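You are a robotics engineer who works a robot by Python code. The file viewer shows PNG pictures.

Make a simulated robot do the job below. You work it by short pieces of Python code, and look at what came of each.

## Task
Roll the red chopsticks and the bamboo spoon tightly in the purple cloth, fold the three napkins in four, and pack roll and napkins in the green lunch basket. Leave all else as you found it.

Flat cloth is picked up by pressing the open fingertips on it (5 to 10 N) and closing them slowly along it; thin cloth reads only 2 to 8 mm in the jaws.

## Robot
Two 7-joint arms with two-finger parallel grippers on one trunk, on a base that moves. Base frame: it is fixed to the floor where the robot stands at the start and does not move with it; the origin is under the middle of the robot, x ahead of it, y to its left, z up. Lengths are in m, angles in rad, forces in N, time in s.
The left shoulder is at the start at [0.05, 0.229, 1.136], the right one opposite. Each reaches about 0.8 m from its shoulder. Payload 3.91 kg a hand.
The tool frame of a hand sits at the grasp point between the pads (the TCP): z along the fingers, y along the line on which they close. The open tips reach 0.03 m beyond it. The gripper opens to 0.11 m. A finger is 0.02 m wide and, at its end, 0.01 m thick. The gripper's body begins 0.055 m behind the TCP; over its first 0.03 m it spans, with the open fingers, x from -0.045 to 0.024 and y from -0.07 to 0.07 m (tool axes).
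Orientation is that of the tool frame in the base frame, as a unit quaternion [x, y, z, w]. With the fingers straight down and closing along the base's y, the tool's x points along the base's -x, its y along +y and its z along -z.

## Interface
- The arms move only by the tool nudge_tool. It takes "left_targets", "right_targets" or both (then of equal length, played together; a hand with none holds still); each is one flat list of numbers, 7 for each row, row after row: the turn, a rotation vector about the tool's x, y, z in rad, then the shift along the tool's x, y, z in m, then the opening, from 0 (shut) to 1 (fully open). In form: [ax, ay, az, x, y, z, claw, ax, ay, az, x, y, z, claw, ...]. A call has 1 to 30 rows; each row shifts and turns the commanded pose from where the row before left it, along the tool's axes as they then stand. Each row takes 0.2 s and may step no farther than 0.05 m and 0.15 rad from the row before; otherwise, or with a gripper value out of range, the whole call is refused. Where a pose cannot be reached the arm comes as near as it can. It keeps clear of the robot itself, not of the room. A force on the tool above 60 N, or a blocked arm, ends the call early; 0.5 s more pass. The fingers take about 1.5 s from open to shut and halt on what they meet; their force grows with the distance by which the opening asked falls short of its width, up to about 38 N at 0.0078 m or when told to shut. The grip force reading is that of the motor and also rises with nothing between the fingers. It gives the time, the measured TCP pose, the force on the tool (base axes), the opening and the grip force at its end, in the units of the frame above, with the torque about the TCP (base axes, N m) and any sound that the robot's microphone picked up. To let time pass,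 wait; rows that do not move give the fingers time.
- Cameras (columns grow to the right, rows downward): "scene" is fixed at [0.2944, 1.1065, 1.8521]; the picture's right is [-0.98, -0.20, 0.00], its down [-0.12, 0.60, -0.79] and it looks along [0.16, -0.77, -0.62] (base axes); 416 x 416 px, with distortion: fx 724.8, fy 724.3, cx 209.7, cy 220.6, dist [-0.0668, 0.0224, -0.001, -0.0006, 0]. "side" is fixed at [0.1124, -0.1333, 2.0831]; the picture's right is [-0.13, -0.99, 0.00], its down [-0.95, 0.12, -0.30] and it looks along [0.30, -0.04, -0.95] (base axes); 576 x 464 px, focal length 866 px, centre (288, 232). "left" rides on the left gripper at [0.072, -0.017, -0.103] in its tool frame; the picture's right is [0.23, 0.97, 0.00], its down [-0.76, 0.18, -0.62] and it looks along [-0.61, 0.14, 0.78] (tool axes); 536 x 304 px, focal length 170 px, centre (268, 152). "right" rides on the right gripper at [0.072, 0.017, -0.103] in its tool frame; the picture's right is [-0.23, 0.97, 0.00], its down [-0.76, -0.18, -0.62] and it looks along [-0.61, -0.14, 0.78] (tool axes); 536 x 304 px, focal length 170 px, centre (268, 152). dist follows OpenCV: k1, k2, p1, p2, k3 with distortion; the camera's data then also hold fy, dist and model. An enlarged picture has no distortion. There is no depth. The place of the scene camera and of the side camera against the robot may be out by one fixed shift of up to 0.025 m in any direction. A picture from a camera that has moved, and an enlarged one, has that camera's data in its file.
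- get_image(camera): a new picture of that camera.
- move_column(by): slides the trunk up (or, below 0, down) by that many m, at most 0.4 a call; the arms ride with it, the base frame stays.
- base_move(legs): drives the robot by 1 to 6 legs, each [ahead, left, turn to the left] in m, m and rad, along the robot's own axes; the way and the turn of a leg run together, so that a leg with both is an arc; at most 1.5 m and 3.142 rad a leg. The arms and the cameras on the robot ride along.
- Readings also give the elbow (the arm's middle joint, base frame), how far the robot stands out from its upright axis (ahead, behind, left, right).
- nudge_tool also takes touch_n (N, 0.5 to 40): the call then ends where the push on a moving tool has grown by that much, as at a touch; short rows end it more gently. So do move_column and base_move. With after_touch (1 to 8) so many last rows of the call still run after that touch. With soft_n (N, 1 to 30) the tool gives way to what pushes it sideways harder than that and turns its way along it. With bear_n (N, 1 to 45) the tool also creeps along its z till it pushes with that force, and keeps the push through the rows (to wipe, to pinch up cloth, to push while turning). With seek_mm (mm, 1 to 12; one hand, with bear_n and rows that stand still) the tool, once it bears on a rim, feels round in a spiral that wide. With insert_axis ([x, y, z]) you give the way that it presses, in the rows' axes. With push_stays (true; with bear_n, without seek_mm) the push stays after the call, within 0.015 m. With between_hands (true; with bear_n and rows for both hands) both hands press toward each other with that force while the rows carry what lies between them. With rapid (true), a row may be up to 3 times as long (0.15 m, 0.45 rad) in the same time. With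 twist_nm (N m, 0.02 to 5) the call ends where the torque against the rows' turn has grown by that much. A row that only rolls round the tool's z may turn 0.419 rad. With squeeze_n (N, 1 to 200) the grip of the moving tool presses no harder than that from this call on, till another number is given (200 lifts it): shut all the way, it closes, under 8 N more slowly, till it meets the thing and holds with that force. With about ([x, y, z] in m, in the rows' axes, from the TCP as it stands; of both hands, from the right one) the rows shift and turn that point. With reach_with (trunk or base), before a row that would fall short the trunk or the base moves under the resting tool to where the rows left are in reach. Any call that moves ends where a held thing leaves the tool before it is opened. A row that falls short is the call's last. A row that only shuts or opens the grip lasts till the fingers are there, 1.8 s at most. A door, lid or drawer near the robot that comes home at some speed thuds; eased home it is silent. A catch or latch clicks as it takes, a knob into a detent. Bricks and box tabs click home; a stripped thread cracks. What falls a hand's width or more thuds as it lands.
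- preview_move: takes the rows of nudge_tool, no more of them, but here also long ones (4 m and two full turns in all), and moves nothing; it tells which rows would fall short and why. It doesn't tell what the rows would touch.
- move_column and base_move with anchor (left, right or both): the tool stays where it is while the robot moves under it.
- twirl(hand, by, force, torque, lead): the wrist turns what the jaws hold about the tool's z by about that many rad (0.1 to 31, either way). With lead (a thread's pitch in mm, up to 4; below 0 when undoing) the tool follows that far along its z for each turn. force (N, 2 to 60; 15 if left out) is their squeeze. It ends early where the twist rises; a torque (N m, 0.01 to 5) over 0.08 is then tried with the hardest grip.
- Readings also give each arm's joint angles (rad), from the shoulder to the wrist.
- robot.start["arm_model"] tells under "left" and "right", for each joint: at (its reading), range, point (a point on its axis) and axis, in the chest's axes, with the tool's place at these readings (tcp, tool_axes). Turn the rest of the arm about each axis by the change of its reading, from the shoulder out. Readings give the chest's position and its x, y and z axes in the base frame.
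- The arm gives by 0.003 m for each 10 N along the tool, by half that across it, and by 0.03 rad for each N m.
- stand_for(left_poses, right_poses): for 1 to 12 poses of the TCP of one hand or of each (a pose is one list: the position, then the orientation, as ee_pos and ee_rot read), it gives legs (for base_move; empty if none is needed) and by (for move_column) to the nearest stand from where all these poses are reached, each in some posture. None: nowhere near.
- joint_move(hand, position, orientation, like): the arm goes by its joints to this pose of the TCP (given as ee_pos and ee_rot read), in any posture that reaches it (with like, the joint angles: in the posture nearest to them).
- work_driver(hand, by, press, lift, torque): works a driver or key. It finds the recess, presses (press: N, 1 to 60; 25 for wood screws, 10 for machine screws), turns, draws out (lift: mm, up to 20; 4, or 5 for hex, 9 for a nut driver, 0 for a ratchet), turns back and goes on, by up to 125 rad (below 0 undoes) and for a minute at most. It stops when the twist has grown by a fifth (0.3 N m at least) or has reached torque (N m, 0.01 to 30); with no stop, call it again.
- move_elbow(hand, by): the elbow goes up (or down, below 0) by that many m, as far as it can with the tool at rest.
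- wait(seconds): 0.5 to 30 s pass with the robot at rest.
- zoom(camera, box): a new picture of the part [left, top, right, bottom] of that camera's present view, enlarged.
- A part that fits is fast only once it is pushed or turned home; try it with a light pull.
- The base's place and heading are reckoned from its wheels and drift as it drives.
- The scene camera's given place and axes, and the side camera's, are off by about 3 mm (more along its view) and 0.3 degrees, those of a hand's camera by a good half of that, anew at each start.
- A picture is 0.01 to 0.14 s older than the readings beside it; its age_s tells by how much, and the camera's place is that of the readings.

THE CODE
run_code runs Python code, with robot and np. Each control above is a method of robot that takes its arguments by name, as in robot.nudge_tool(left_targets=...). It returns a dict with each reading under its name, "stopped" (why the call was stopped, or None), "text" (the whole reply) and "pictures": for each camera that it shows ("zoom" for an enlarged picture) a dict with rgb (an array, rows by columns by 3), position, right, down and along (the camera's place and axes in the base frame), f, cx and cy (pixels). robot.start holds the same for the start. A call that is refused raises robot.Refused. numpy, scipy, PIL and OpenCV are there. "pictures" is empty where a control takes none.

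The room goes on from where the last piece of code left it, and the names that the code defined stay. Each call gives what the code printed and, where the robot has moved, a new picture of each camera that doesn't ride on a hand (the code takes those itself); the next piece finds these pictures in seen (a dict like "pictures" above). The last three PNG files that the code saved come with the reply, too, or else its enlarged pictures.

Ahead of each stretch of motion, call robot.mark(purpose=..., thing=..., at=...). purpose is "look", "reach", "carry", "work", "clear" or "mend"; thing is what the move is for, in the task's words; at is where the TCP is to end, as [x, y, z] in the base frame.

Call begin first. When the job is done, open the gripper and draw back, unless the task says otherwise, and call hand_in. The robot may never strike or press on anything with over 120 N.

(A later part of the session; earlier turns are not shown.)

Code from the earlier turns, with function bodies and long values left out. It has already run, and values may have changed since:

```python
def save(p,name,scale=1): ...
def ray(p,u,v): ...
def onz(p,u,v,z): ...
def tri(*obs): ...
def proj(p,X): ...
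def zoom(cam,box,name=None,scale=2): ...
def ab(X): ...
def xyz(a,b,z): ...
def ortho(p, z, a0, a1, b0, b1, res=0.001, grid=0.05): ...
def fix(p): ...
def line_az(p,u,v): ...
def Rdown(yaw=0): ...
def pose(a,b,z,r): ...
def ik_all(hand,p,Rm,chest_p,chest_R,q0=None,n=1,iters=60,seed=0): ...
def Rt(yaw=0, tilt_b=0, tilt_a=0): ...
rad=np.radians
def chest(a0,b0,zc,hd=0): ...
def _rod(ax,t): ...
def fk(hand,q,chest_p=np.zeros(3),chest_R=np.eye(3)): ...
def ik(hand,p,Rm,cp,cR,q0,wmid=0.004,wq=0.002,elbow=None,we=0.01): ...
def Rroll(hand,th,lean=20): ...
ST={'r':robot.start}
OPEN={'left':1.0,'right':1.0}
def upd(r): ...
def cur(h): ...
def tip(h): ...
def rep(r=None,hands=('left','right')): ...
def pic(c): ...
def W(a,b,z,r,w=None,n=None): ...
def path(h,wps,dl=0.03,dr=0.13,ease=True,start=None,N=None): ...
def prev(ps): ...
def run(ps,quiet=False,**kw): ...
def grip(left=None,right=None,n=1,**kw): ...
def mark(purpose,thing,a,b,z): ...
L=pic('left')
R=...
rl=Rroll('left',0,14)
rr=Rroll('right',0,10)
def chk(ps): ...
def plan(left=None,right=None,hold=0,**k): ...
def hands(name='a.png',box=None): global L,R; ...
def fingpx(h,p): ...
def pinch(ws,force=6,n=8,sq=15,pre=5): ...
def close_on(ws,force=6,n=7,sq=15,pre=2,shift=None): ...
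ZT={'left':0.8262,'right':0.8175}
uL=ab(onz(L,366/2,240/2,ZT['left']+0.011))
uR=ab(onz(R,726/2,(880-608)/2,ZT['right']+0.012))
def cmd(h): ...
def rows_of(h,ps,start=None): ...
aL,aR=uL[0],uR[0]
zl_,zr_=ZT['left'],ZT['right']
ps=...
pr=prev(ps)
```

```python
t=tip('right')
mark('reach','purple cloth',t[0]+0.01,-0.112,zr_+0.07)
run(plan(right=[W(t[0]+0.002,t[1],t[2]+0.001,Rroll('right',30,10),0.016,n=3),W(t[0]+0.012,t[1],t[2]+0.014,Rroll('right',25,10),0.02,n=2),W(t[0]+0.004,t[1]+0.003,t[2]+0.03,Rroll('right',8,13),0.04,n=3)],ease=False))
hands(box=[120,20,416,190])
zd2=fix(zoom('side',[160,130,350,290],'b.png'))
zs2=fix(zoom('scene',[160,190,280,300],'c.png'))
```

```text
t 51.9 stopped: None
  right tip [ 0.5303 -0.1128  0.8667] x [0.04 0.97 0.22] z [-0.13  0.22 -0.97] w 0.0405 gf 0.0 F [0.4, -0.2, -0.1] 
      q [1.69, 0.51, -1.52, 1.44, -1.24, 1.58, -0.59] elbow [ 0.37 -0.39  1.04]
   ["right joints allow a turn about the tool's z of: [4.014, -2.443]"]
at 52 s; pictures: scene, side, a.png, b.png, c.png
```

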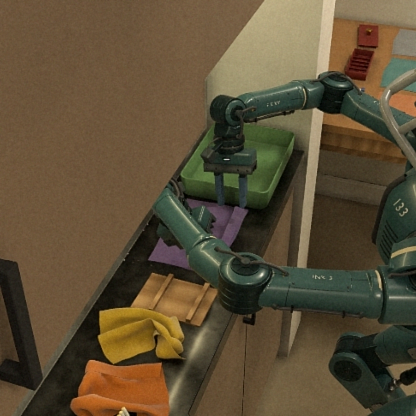

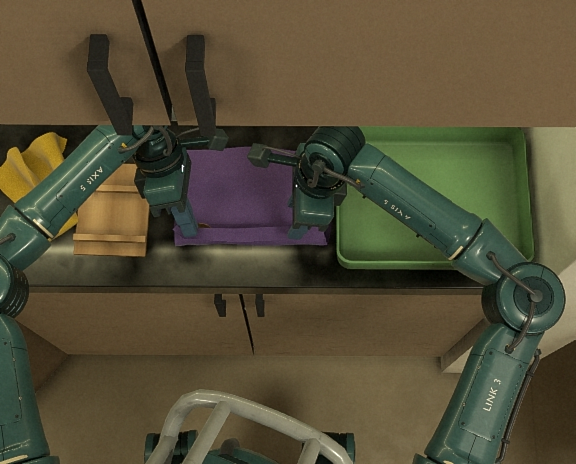

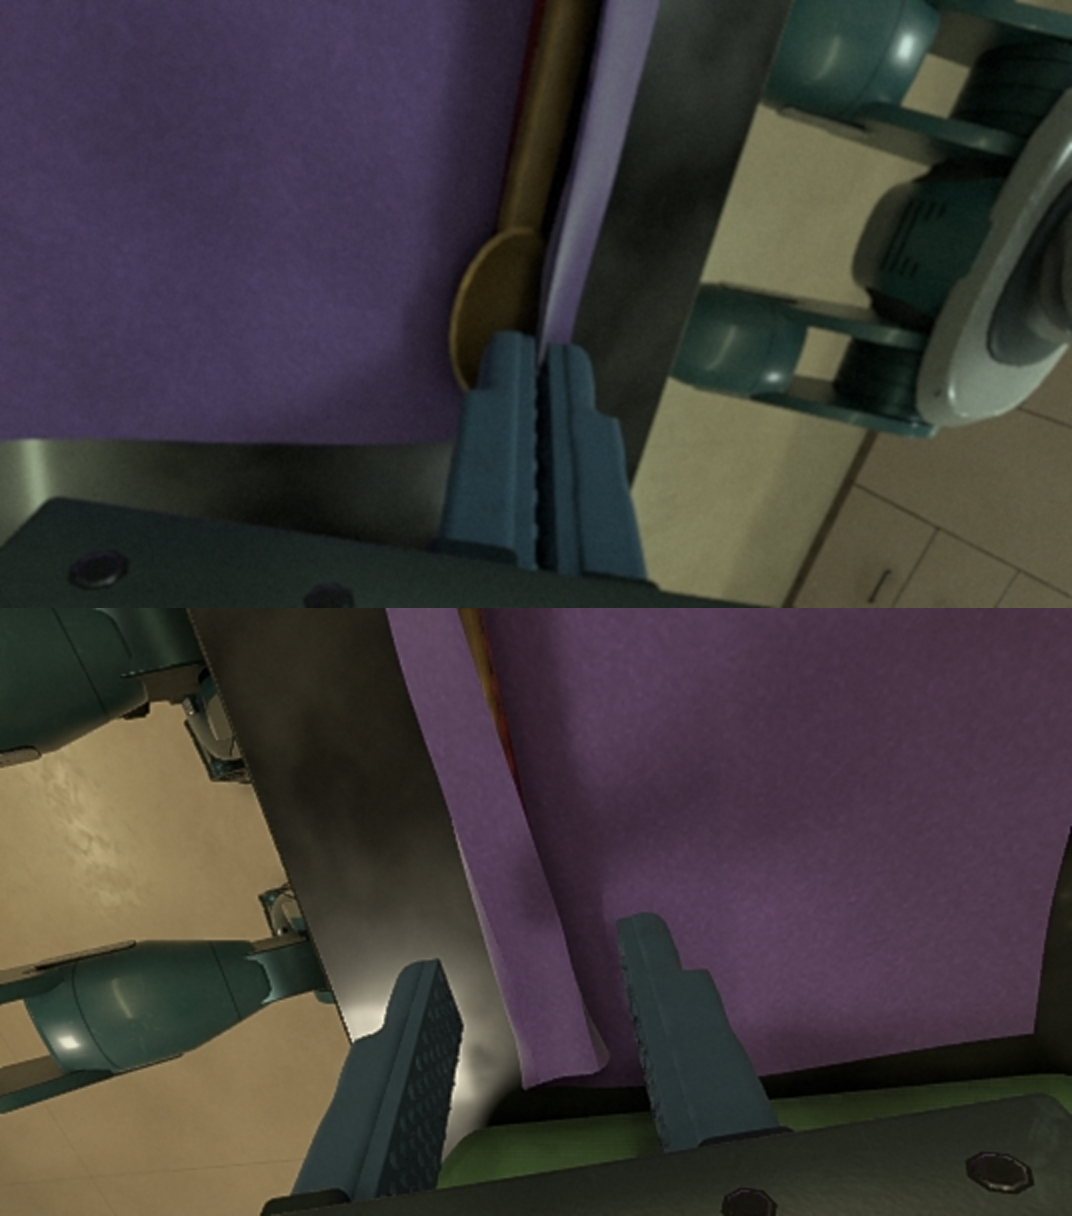

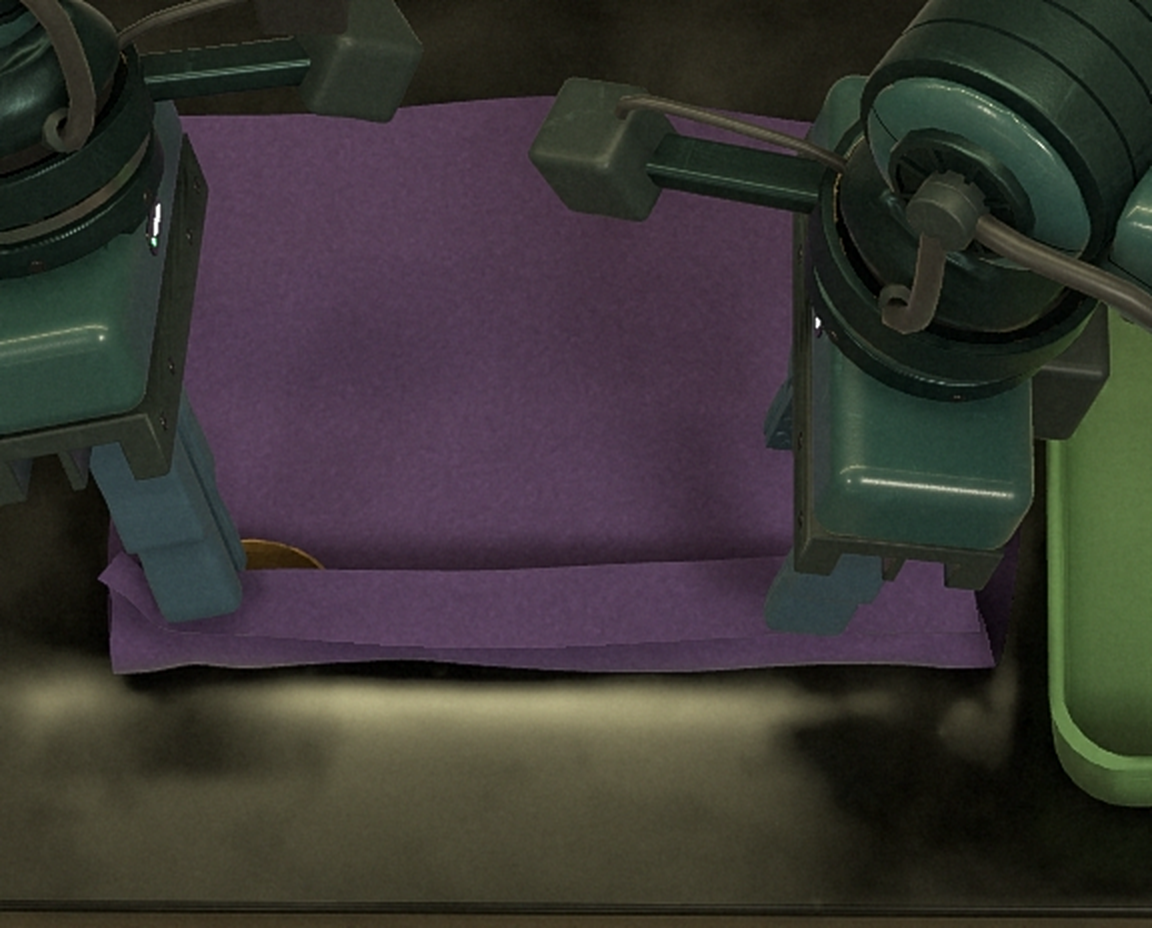

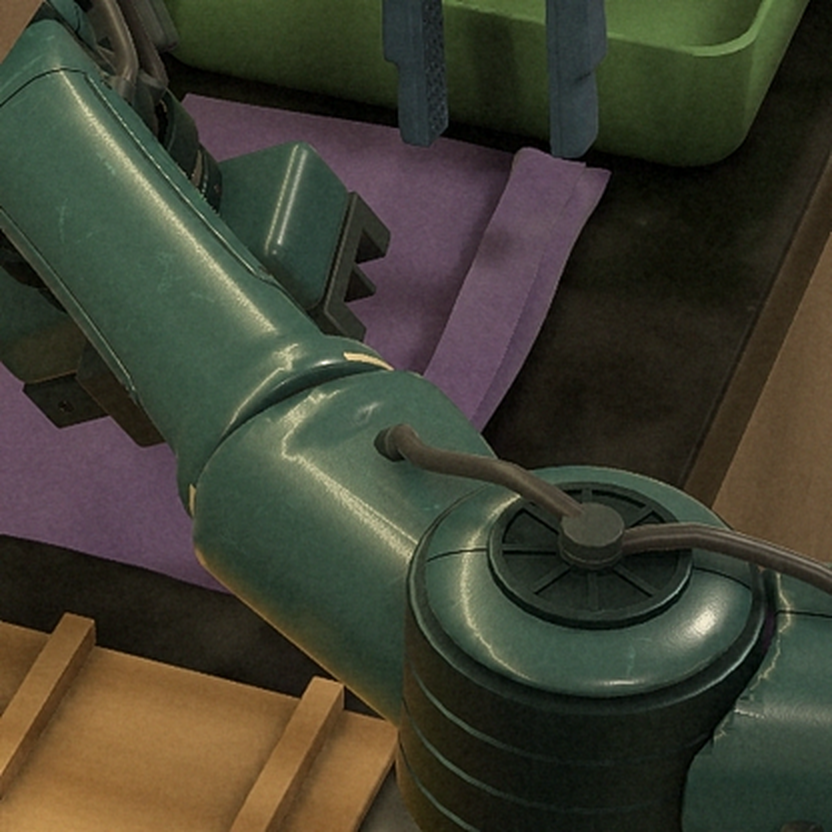

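```python
print('bundle at right', [ab(onz(R,u/2,(v-608)/2,zr_+h)).round(4) for u,v,h in [(480,900,0.006),(552,900,0.012)]])
rr=Rroll('right',0,20)
mark('reach','purple cloth',0.519,-0.11,zr_+0.032)
run(plan(right=[W(0.520,-0.102,zr_+0.028,rr,0.044),W(0.520,-0.101,zr_+0.0055,rr,0.044)],dl=0.012))
hands(box=[120,20,416,190])
```

```text
bundle at right [array([ 0.5064, -0.097 ,  0.8235]), array([ 0.5299, -0.1005,  0.8295])]
t 53.5 stopped: None
  right tip [ 0.5198 -0.101   0.8229] x [0.   0.94 0.34] z [-0.    0.34 -0.94] w 0.0433 gf 0.0 F [0.5, -0.2, -0.2] 
      q [1.61, 0.63, -1.55, 1.67, -1.35, 1.31, -0.55] elbow [ 0.35 -0.43  1.02]
   ["right joints allow a turn about the tool's z of: [4.014, -2.443]"]
at 54 s; pictures: scene, side, a.png
```

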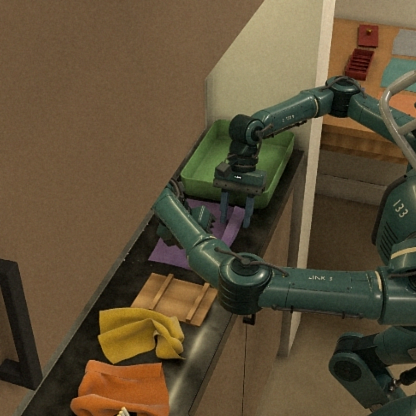

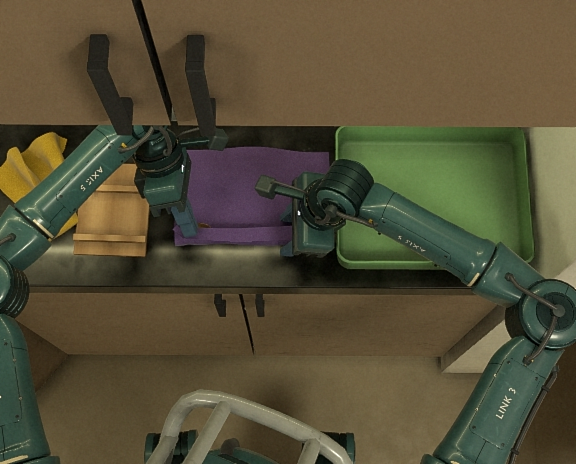

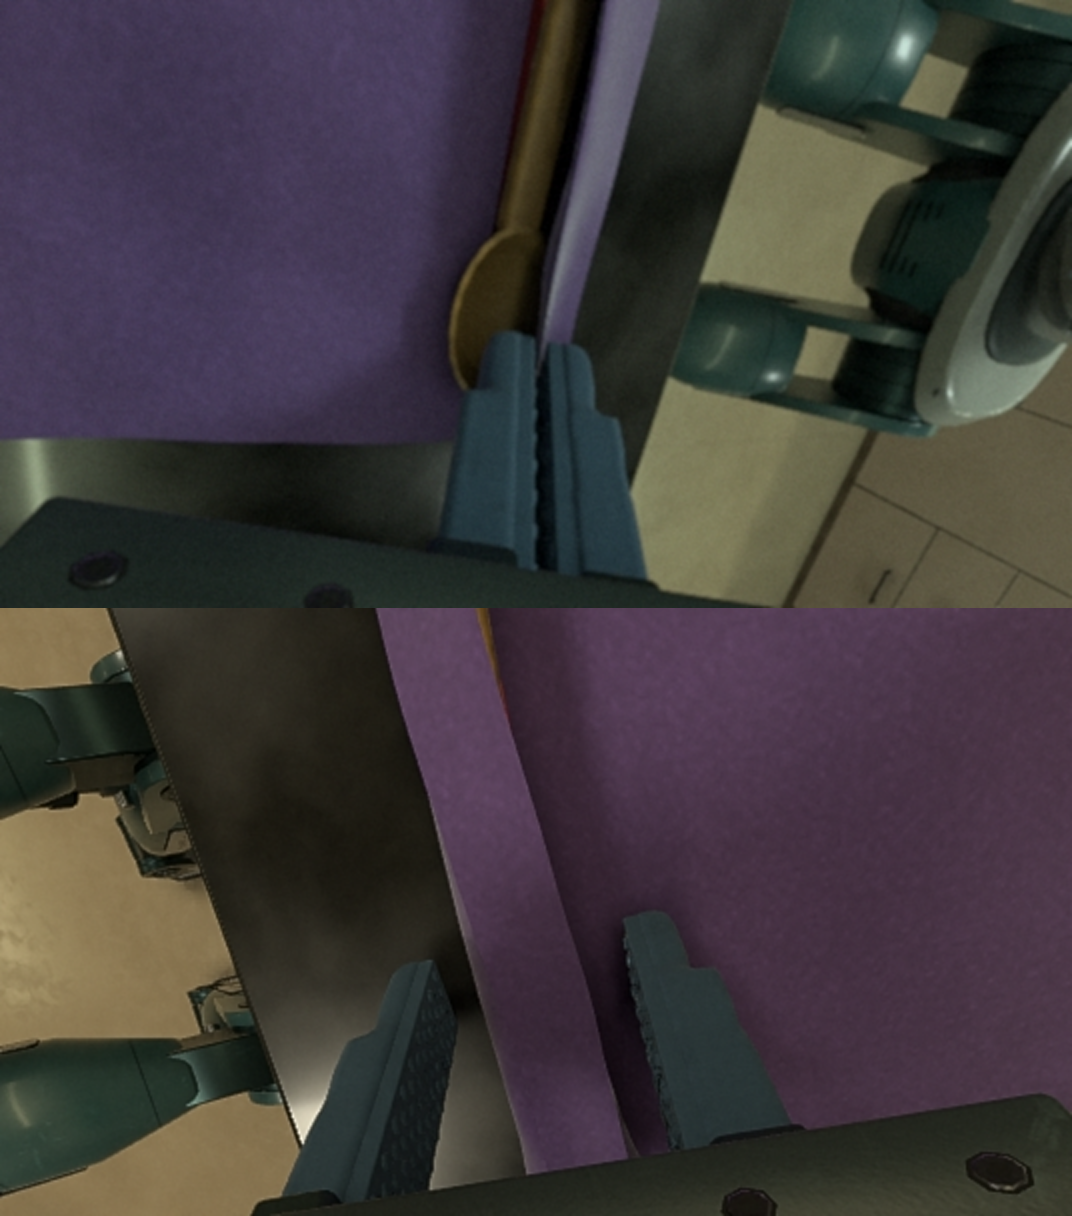

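```python
mark('work','purple cloth',0.518,-0.11,zr_+0.031)
run(plan(right=[W(0.517,-0.101,zr_+0.0035,rr,0.038)],dl=0.003,ease=False),quiet=True)
r=upd(robot.nudge_tool(right_targets=[0,0,0,0,0,0,0.038/0.11]*2+[0,0,0,0,0,0,0.03/0.11]+[0,0,0,0,0,0,0.022/0.11]+[0,0,0,0,0,0,0.014/0.11]+[0,0,0,0,0,0,0.0]*2,bear_n=3,squeeze_n=15));OPEN['right']=0;rep(r)
hands(box=[120,20,416,190])
zd2=fix(zoom('side',[160,130,350,290],'b.png'))
```

```text
t 57.5 stopped: None
  left tip [0.5153 0.0413 0.8498] x [ 0.12 -0.97  0.21] z [-0.49 -0.24 -0.84] w 0.002 gf 16.3 F [-0.2, 1.2, 0.8] 
      q [1.61, 0.32, -1.54, 1.06, -1.0, 1.82, -0.69] elbow [0.39 0.28 1.02]
  right tip [ 0.5174 -0.1     0.8203] x [-0.    0.94  0.35] z [ 0.    0.35 -0.94] w 0.011 gf 12.8 F [0.1, 0.2, 4.5] 
      q [1.61, 0.64, -1.55, 1.68, -1.36, 1.3, -0.54] elbow [ 0.35 -0.43  1.01]
   ["right joints allow a turn about the tool's z of: [4.014, -2.443]"]
at 58 s; pictures: scene, side, a.png, b.png
```

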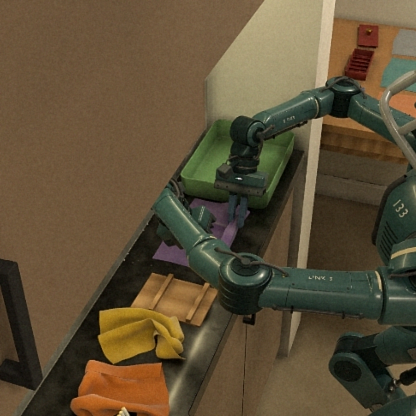

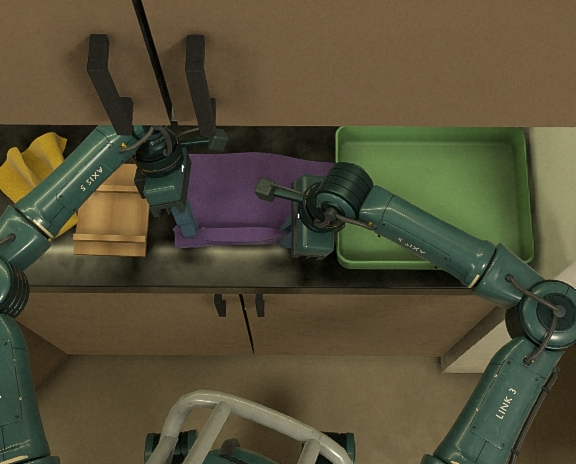

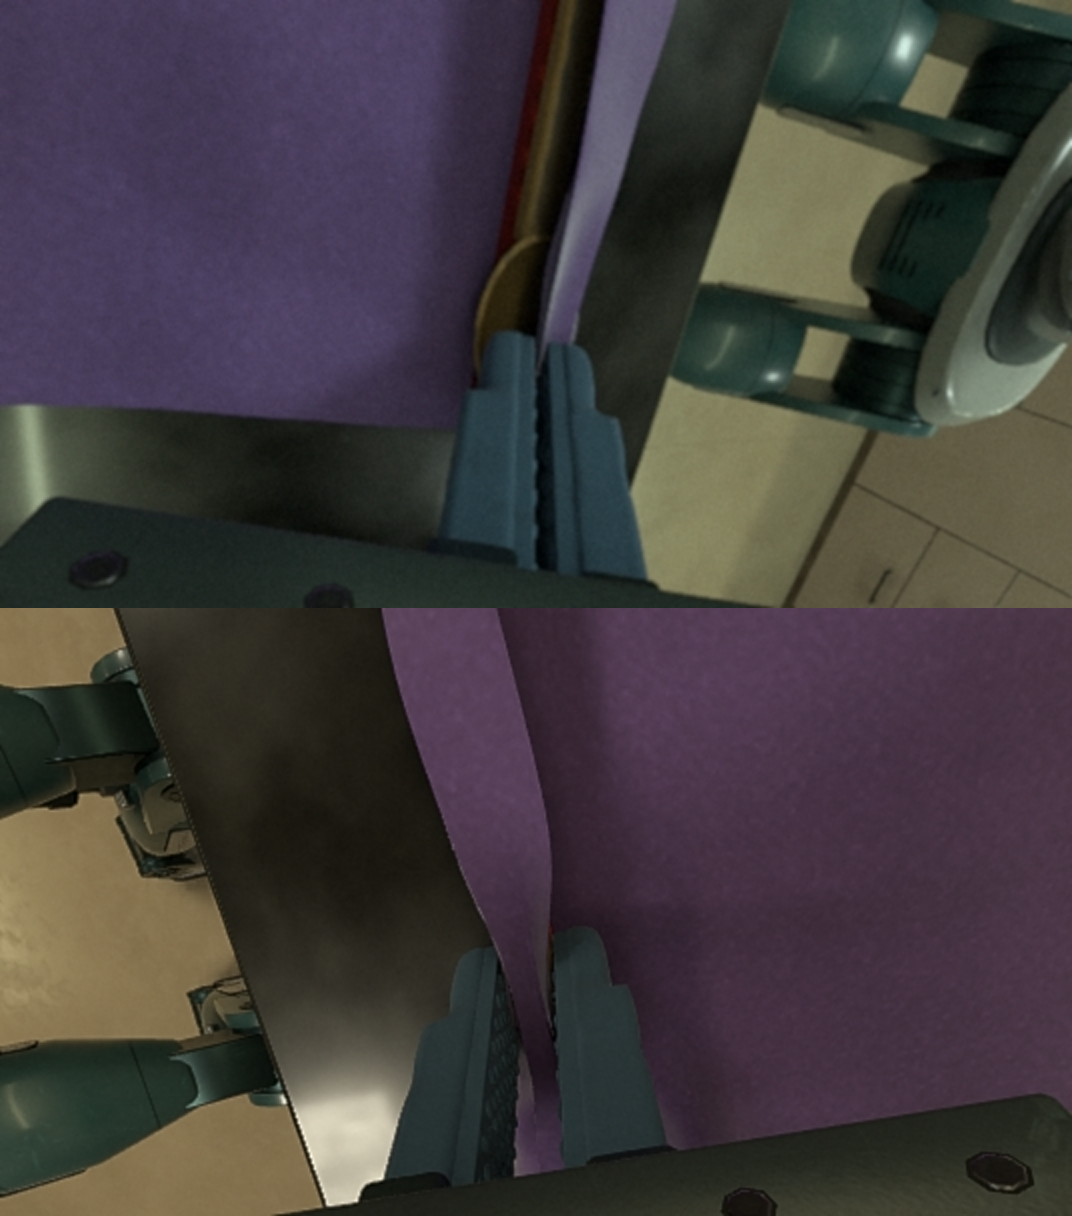

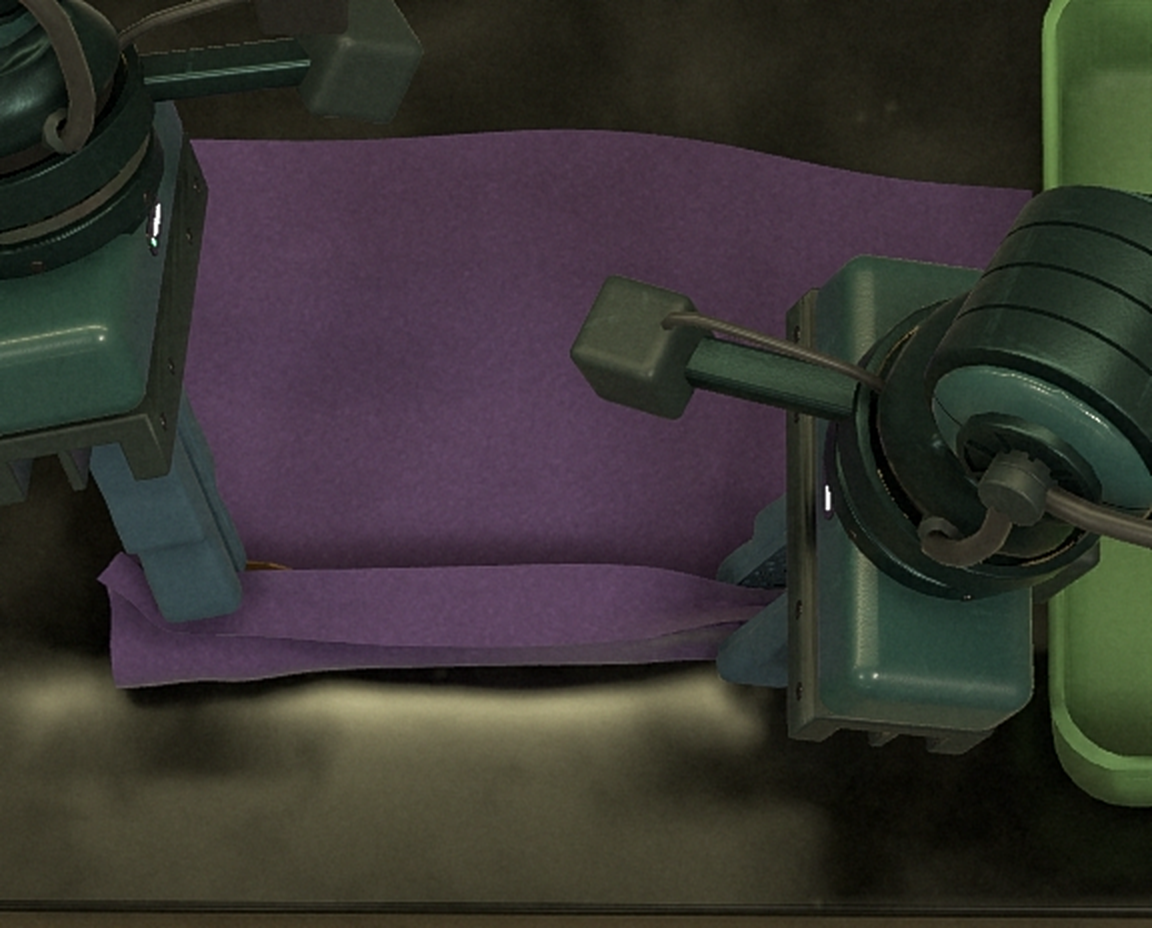

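```python
t=tip('left');rl=Rroll('left',0,28)
ps=plan(left=[W(t[0]+0.006,t[1],t[2]-0.001,Rroll('left',30,14),0.0,n=1.5),W(t[0]+0.009,t[1],t[2]+0.001,Rroll('left',30,14),0.016,n=3),W(t[0]+0.018,t[1]-0.002,t[2]+0.014,Rroll('left',25,15),0.02,n=2),W(t[0]+0.006,0.012,zl_+0.048,Rroll('left',8,24),0.04,n=3),W(0.515,-0.003,zl_+0.032,rl,0.044,n=2)],ease=False)
pr=prev(ps)
if 'every row is in reach' in pr['text']:
    mark('reach','purple cloth',0.515,0.011,zl_+0.058)
    run(ps)
    hands(box=[120,20,416,190])
    zd2=fix(zoom('side',[160,130,350,290],'b.png'))
    zs2=fix(zoom('scene',[160,190,280,300],'c.png'))
```

```text
preview [12] every row is in reach
t 60.6 stopped: None
  left tip [ 0.5146 -0.0029  0.8584] x [-0.   -0.88  0.47] z [ 0.   -0.47 -0.88] w 0.044 gf 0.1 F [-0.2, 0.0, 0.1] 
      q [1.63, 0.58, -1.5, 1.66, -1.27, 1.24, -0.52] elbow [0.36 0.35 1.02]
   ["left joints allow a turn about the tool's z of: [2.443, -4.189]"]
at 61 s; pictures: scene, side, a.png, b.png, c.png
```

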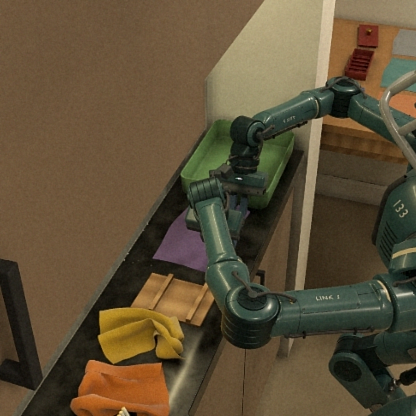

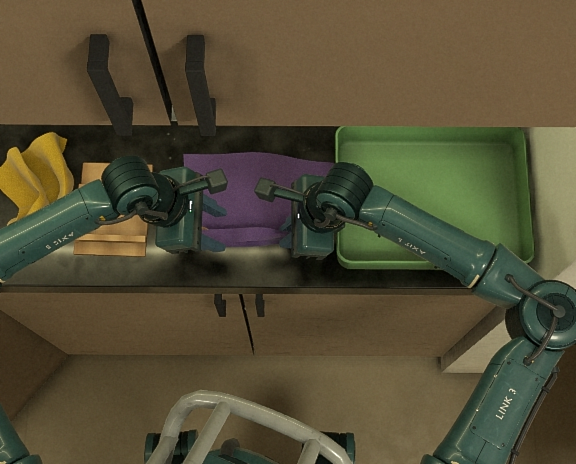

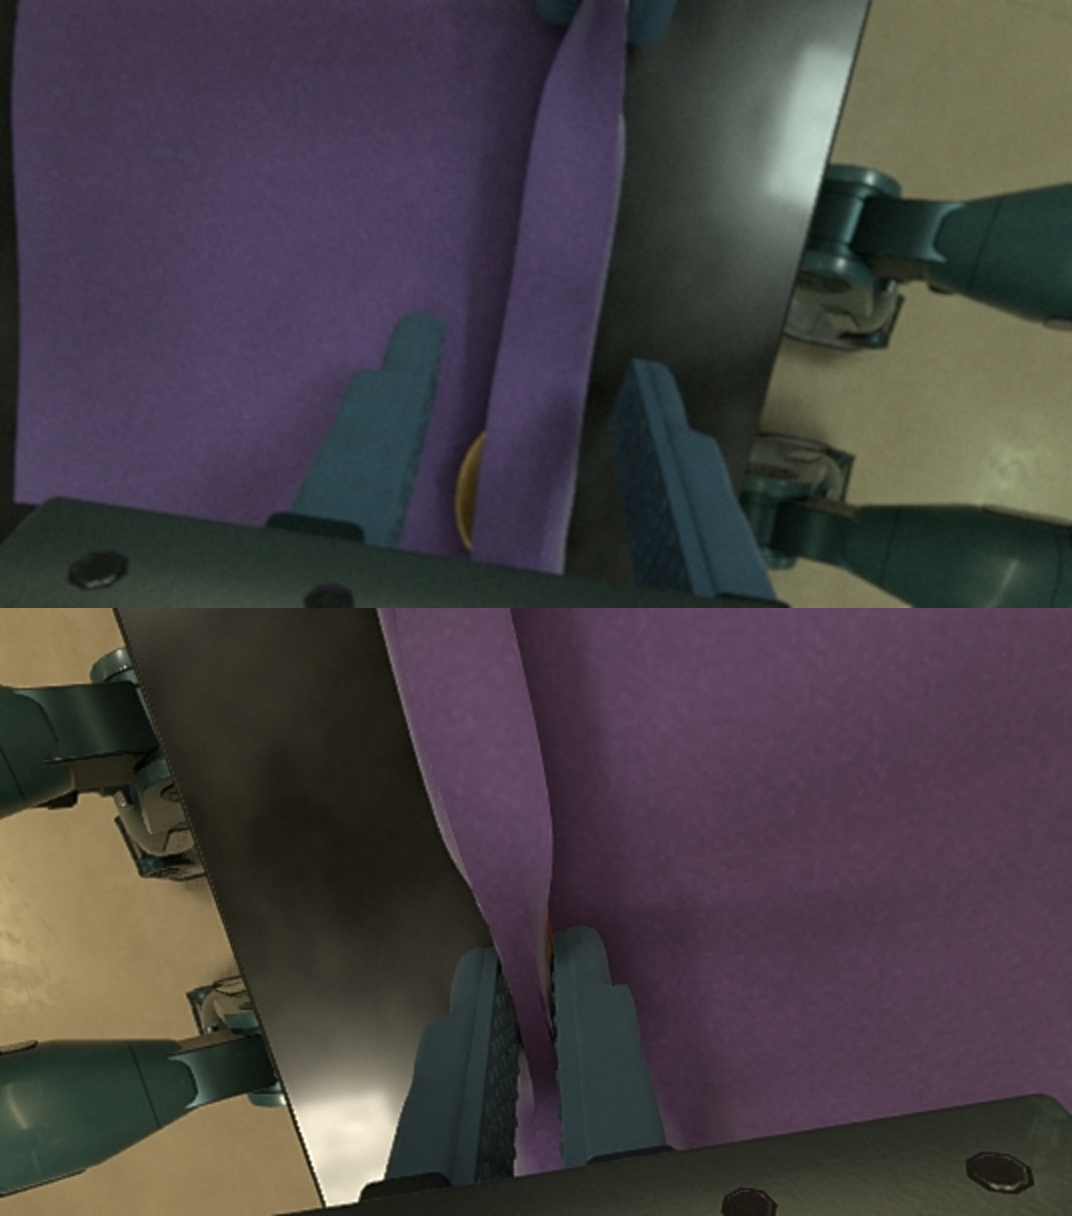

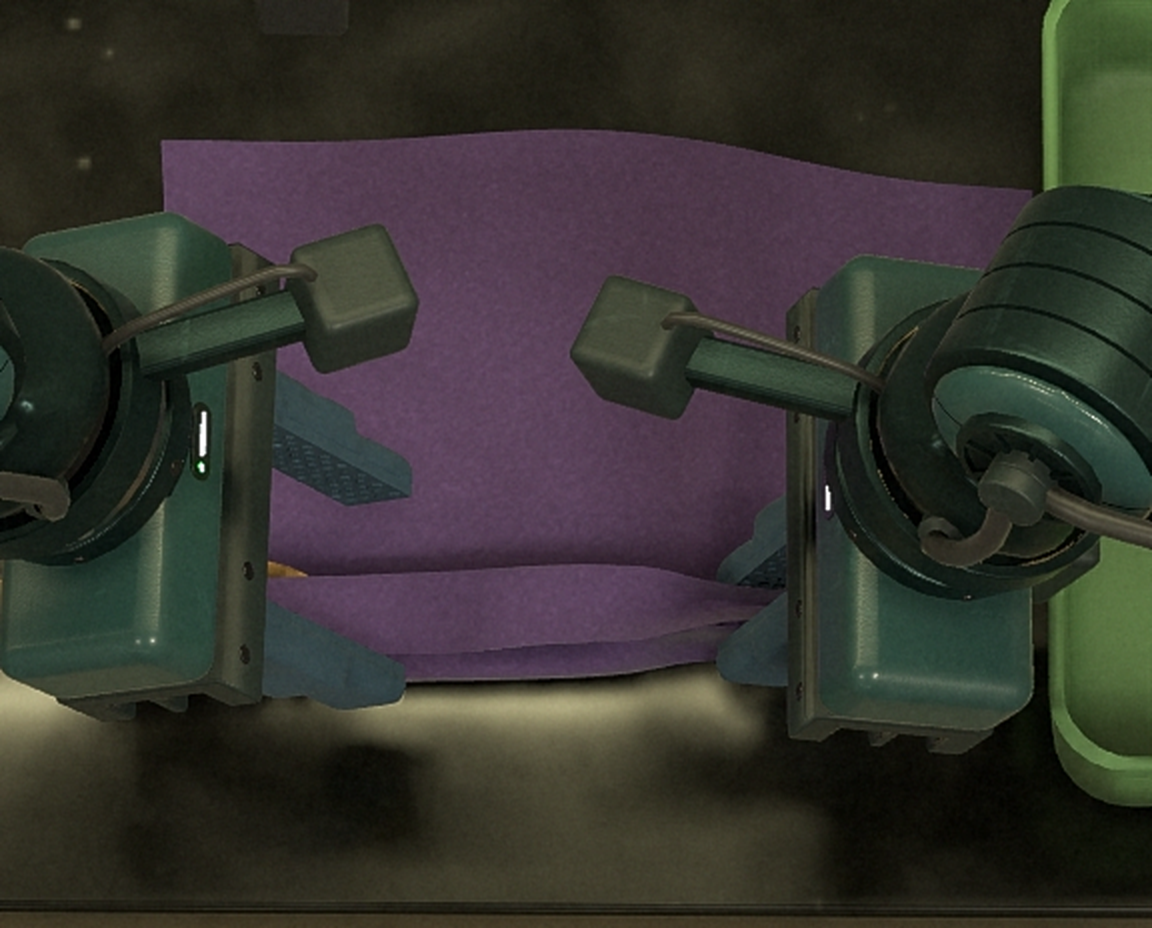

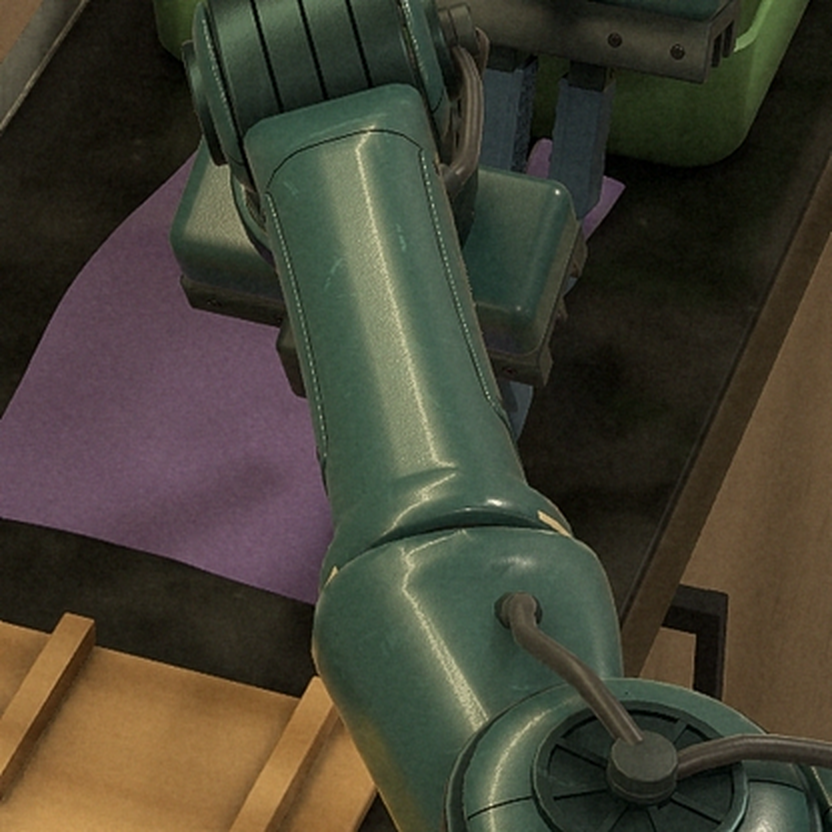

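```python
print('bowl front',ab(onz(L,456/2,490/2,zl_+0.014)).round(4),'flap',[ab(onz(L,u/2,v/2,zl_+h)).round(4) for u,v,h in [(496,370,0.013),(588,370,0.006)]])
mark('work','purple cloth',0.513,0.011,zl_+0.031)
run(plan(left=[W(0.5135,-0.003,zl_+0.018,rl,0.042),W(0.5135,-0.003,zl_+0.0052,rl,0.038)],dl=0.008))
r=upd(robot.nudge_tool(left_targets=[0,0,0,0,0,0,0.038/0.11]*2+[0,0,0,0,0,0,0.03/0.11]+[0,0,0,0,0,0,0.022/0.11]+[0,0,0,0,0,0,0.014/0.11]+[0,0,0,0,0,0,0.0]*2,bear_n=3,squeeze_n=15));OPEN['left']=0;rep(r)
hands(box=[120,20,416,190])
zd2=fix(zoom('side',[160,130,350,290],'b.png'))
```

```text
bowl front [0.5286 0.0349 0.8402] flap [array([ 5.237e-01, -6.000e-04,  8.392e-01]), array([ 0.4969, -0.0057,  0.8322])]
t 61.7 stopped: None
  left tip [ 0.514  -0.0033  0.832 ] x [ 0.   -0.88  0.47] z [-0.   -0.47 -0.88] w 0.0378 gf 0.1 F [0.1, 0.7, 1.3] 
      q [1.59, 0.59, -1.52, 1.67, -1.31, 1.19, -0.52] elbow [0.36 0.35 1.01]
   ["left joints allow a turn about the tool's z of: [2.443, -4.189]"]
t 65.2 stopped: None
  left tip [ 0.5091 -0.0037  0.8321] x [ 0.01 -0.88  0.47] z [-0.01 -0.47 -0.88] w 0.0108 gf 17.8 F [-8.4, 2.2, 3.3] 
      q [1.59, 0.59, -1.52, 1.68, -1.31, 1.2, -0.52] elbow [0.36 0.35 1.01]
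  right tip [ 0.514  -0.1001  0.8204] x [-0.    0.94  0.34] z [-0.    0.34 -0.94] w 0.0112 gf 12.2 F [-5.0, -0.4, 4.7] 
      q [1.6, 0.64, -1.55, 1.69, -1.36, 1.31, -0.54] elbow [ 0.35 -0.43  1.01]
   ["left joints allow a turn about the tool's z of: [2.443, -4.189]"]
at 66 s; pictures: scene, side, a.png, b.png
```

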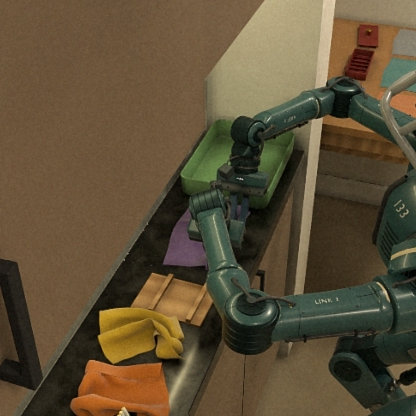

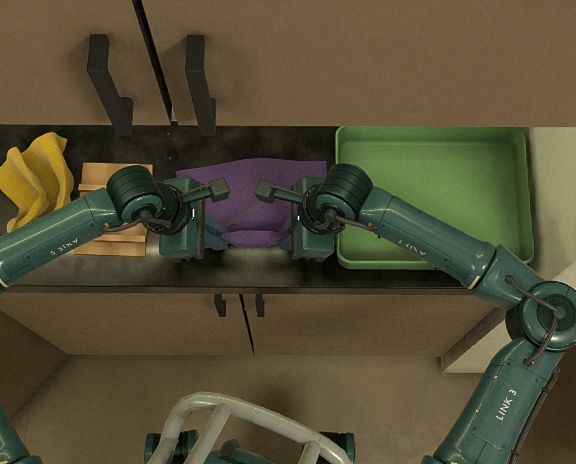

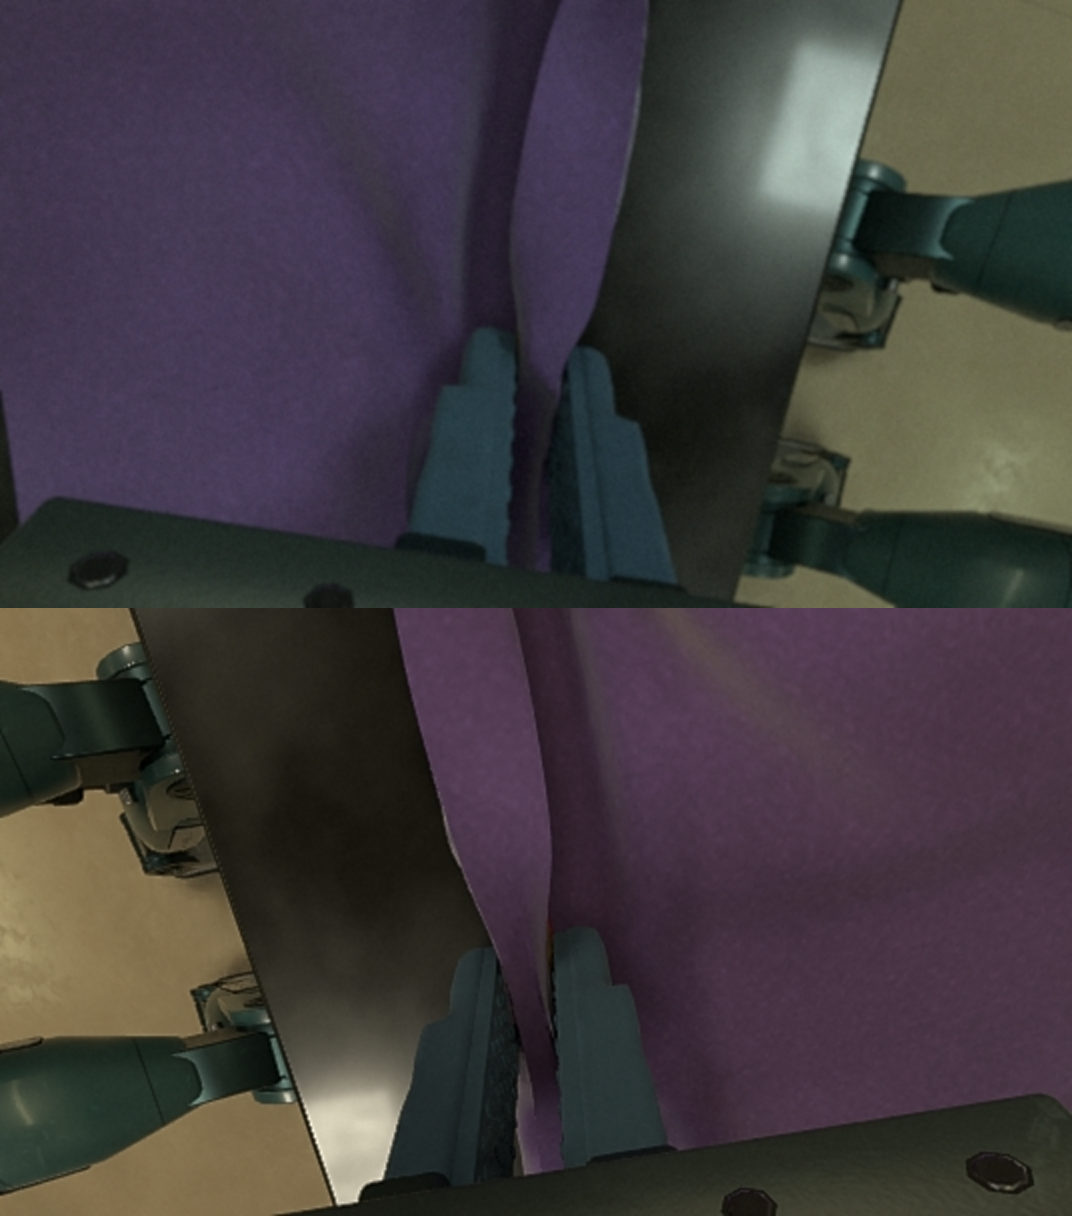

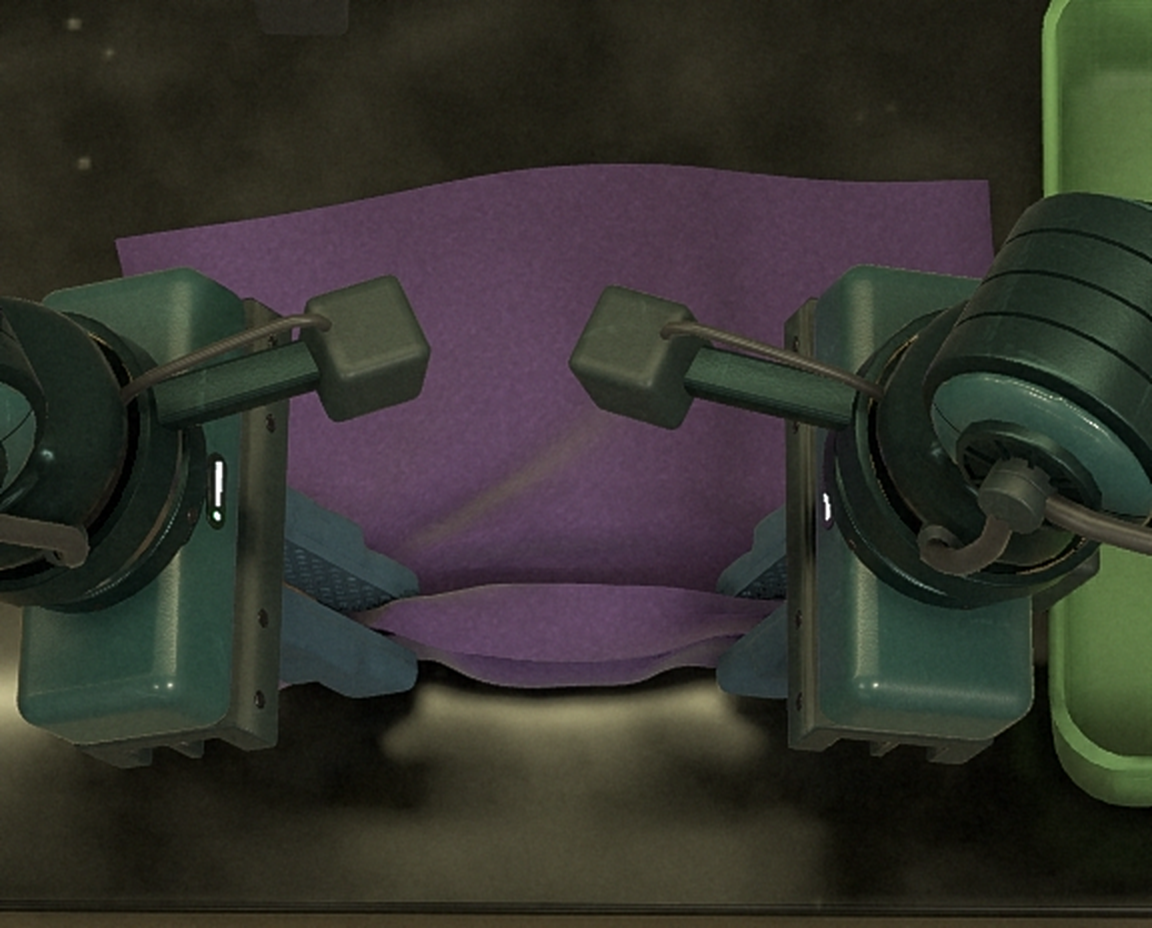

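```python
LEAN={'left':28,'right':20}
OFF={'left':np.zeros(3),'right':np.array([0.0035,0,-0.0088])}
def WR(h,c,th,d,w=None,n=None):
    r=Rroll(h,th,LEAN[h]);t=np.array(c)+OFF[h]+d*ab(r.as_matrix()[:,2]);return W(*t,r,w,n)
CMD={}
def cmd(h):
    if h in CMD: return CMD[h]
    p,r=cur(h);F=np.array(ST['r'][h+'_wrist_force']);z=r.as_matrix()[:,2]
    if np.linalg.norm(F)>2.5:
        Fz=(F@z)*z;p=p-0.0003*Fz-0.00015*(F-Fz)
    return p,r
def setcmd(h,t,r): CMD[h]=(xyz(*t)-0.03*r.as_matrix()[:,2],r)
setcmd('left',(0.5135,-0.0037,0.8310),Rroll('left',0,28));setcmd('right',(0.517,-0.1001,0.8190),Rroll('right',0,20))
# bundle axis is 0.833 in the left hand's frame
dL,dR=0.001,0.004
bL,bR=-0.0037+dL*np.sin(rad(28)),-0.1001-dR*np.sin(rad(20))
def seg(h,b,d):
    return [WR(h,(0.512,b+0.001,0.845),4,d,n=2),WR(h,(0.503,b+0.006,0.866),20,d,n=2.5),WR(h,(0.488,b+0.012,0.880),38,d,n=2.5),WR(h,(0.478,b+0.015,0.885),52,d,n=2.5)]
ps=plan(left=seg('left',bL,dL),right=seg('right',bR,dR))
pr=prev(ps)
if 'every row is in reach' in pr['text']:
    mark('work','purple cloth',0.50,0.025,0.90)
    run(ps);CMD.clear()
    hands(box=[120,20,416,190])
    zd2=fix(zoom('side',[150,140,350,300],'b.png'))
    zs2=fix(zoom('scene',[160,170,290,290],'c.png'))
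```

```text
preview [12, 12] every row is in reach
t 70.3 stopped: None
  left tip [0.4782 0.0119 0.884 ] x [ 0.37 -0.88  0.29] z [-0.7  -0.47 -0.54] w 0.009 gf 14.9 F [-0.4, 2.5, 2.3] 
      q [1.51, 0.34, -1.44, 1.03, -0.69, 1.86, -0.47] elbow [0.39 0.28 0.99]
  right tip [ 0.4782 -0.0852  0.8732] x [0.27 0.94 0.21] z [-0.74  0.34 -0.58] w 0.011 gf 12.4 F [0.4, -1.6, -0.8] 
      q [1.53, 0.3, -1.49, 0.95, -0.74, 1.98, -0.52] elbow [ 0.39 -0.33  0.99]
   ["left joints allow a turn about the tool's z of: [2.618, -4.014]", "right joints allow a turn about the tool's z of: [4.014, -2.443]"]
at 70 s; pictures: scene, side, a.png, b.png, c.png
```

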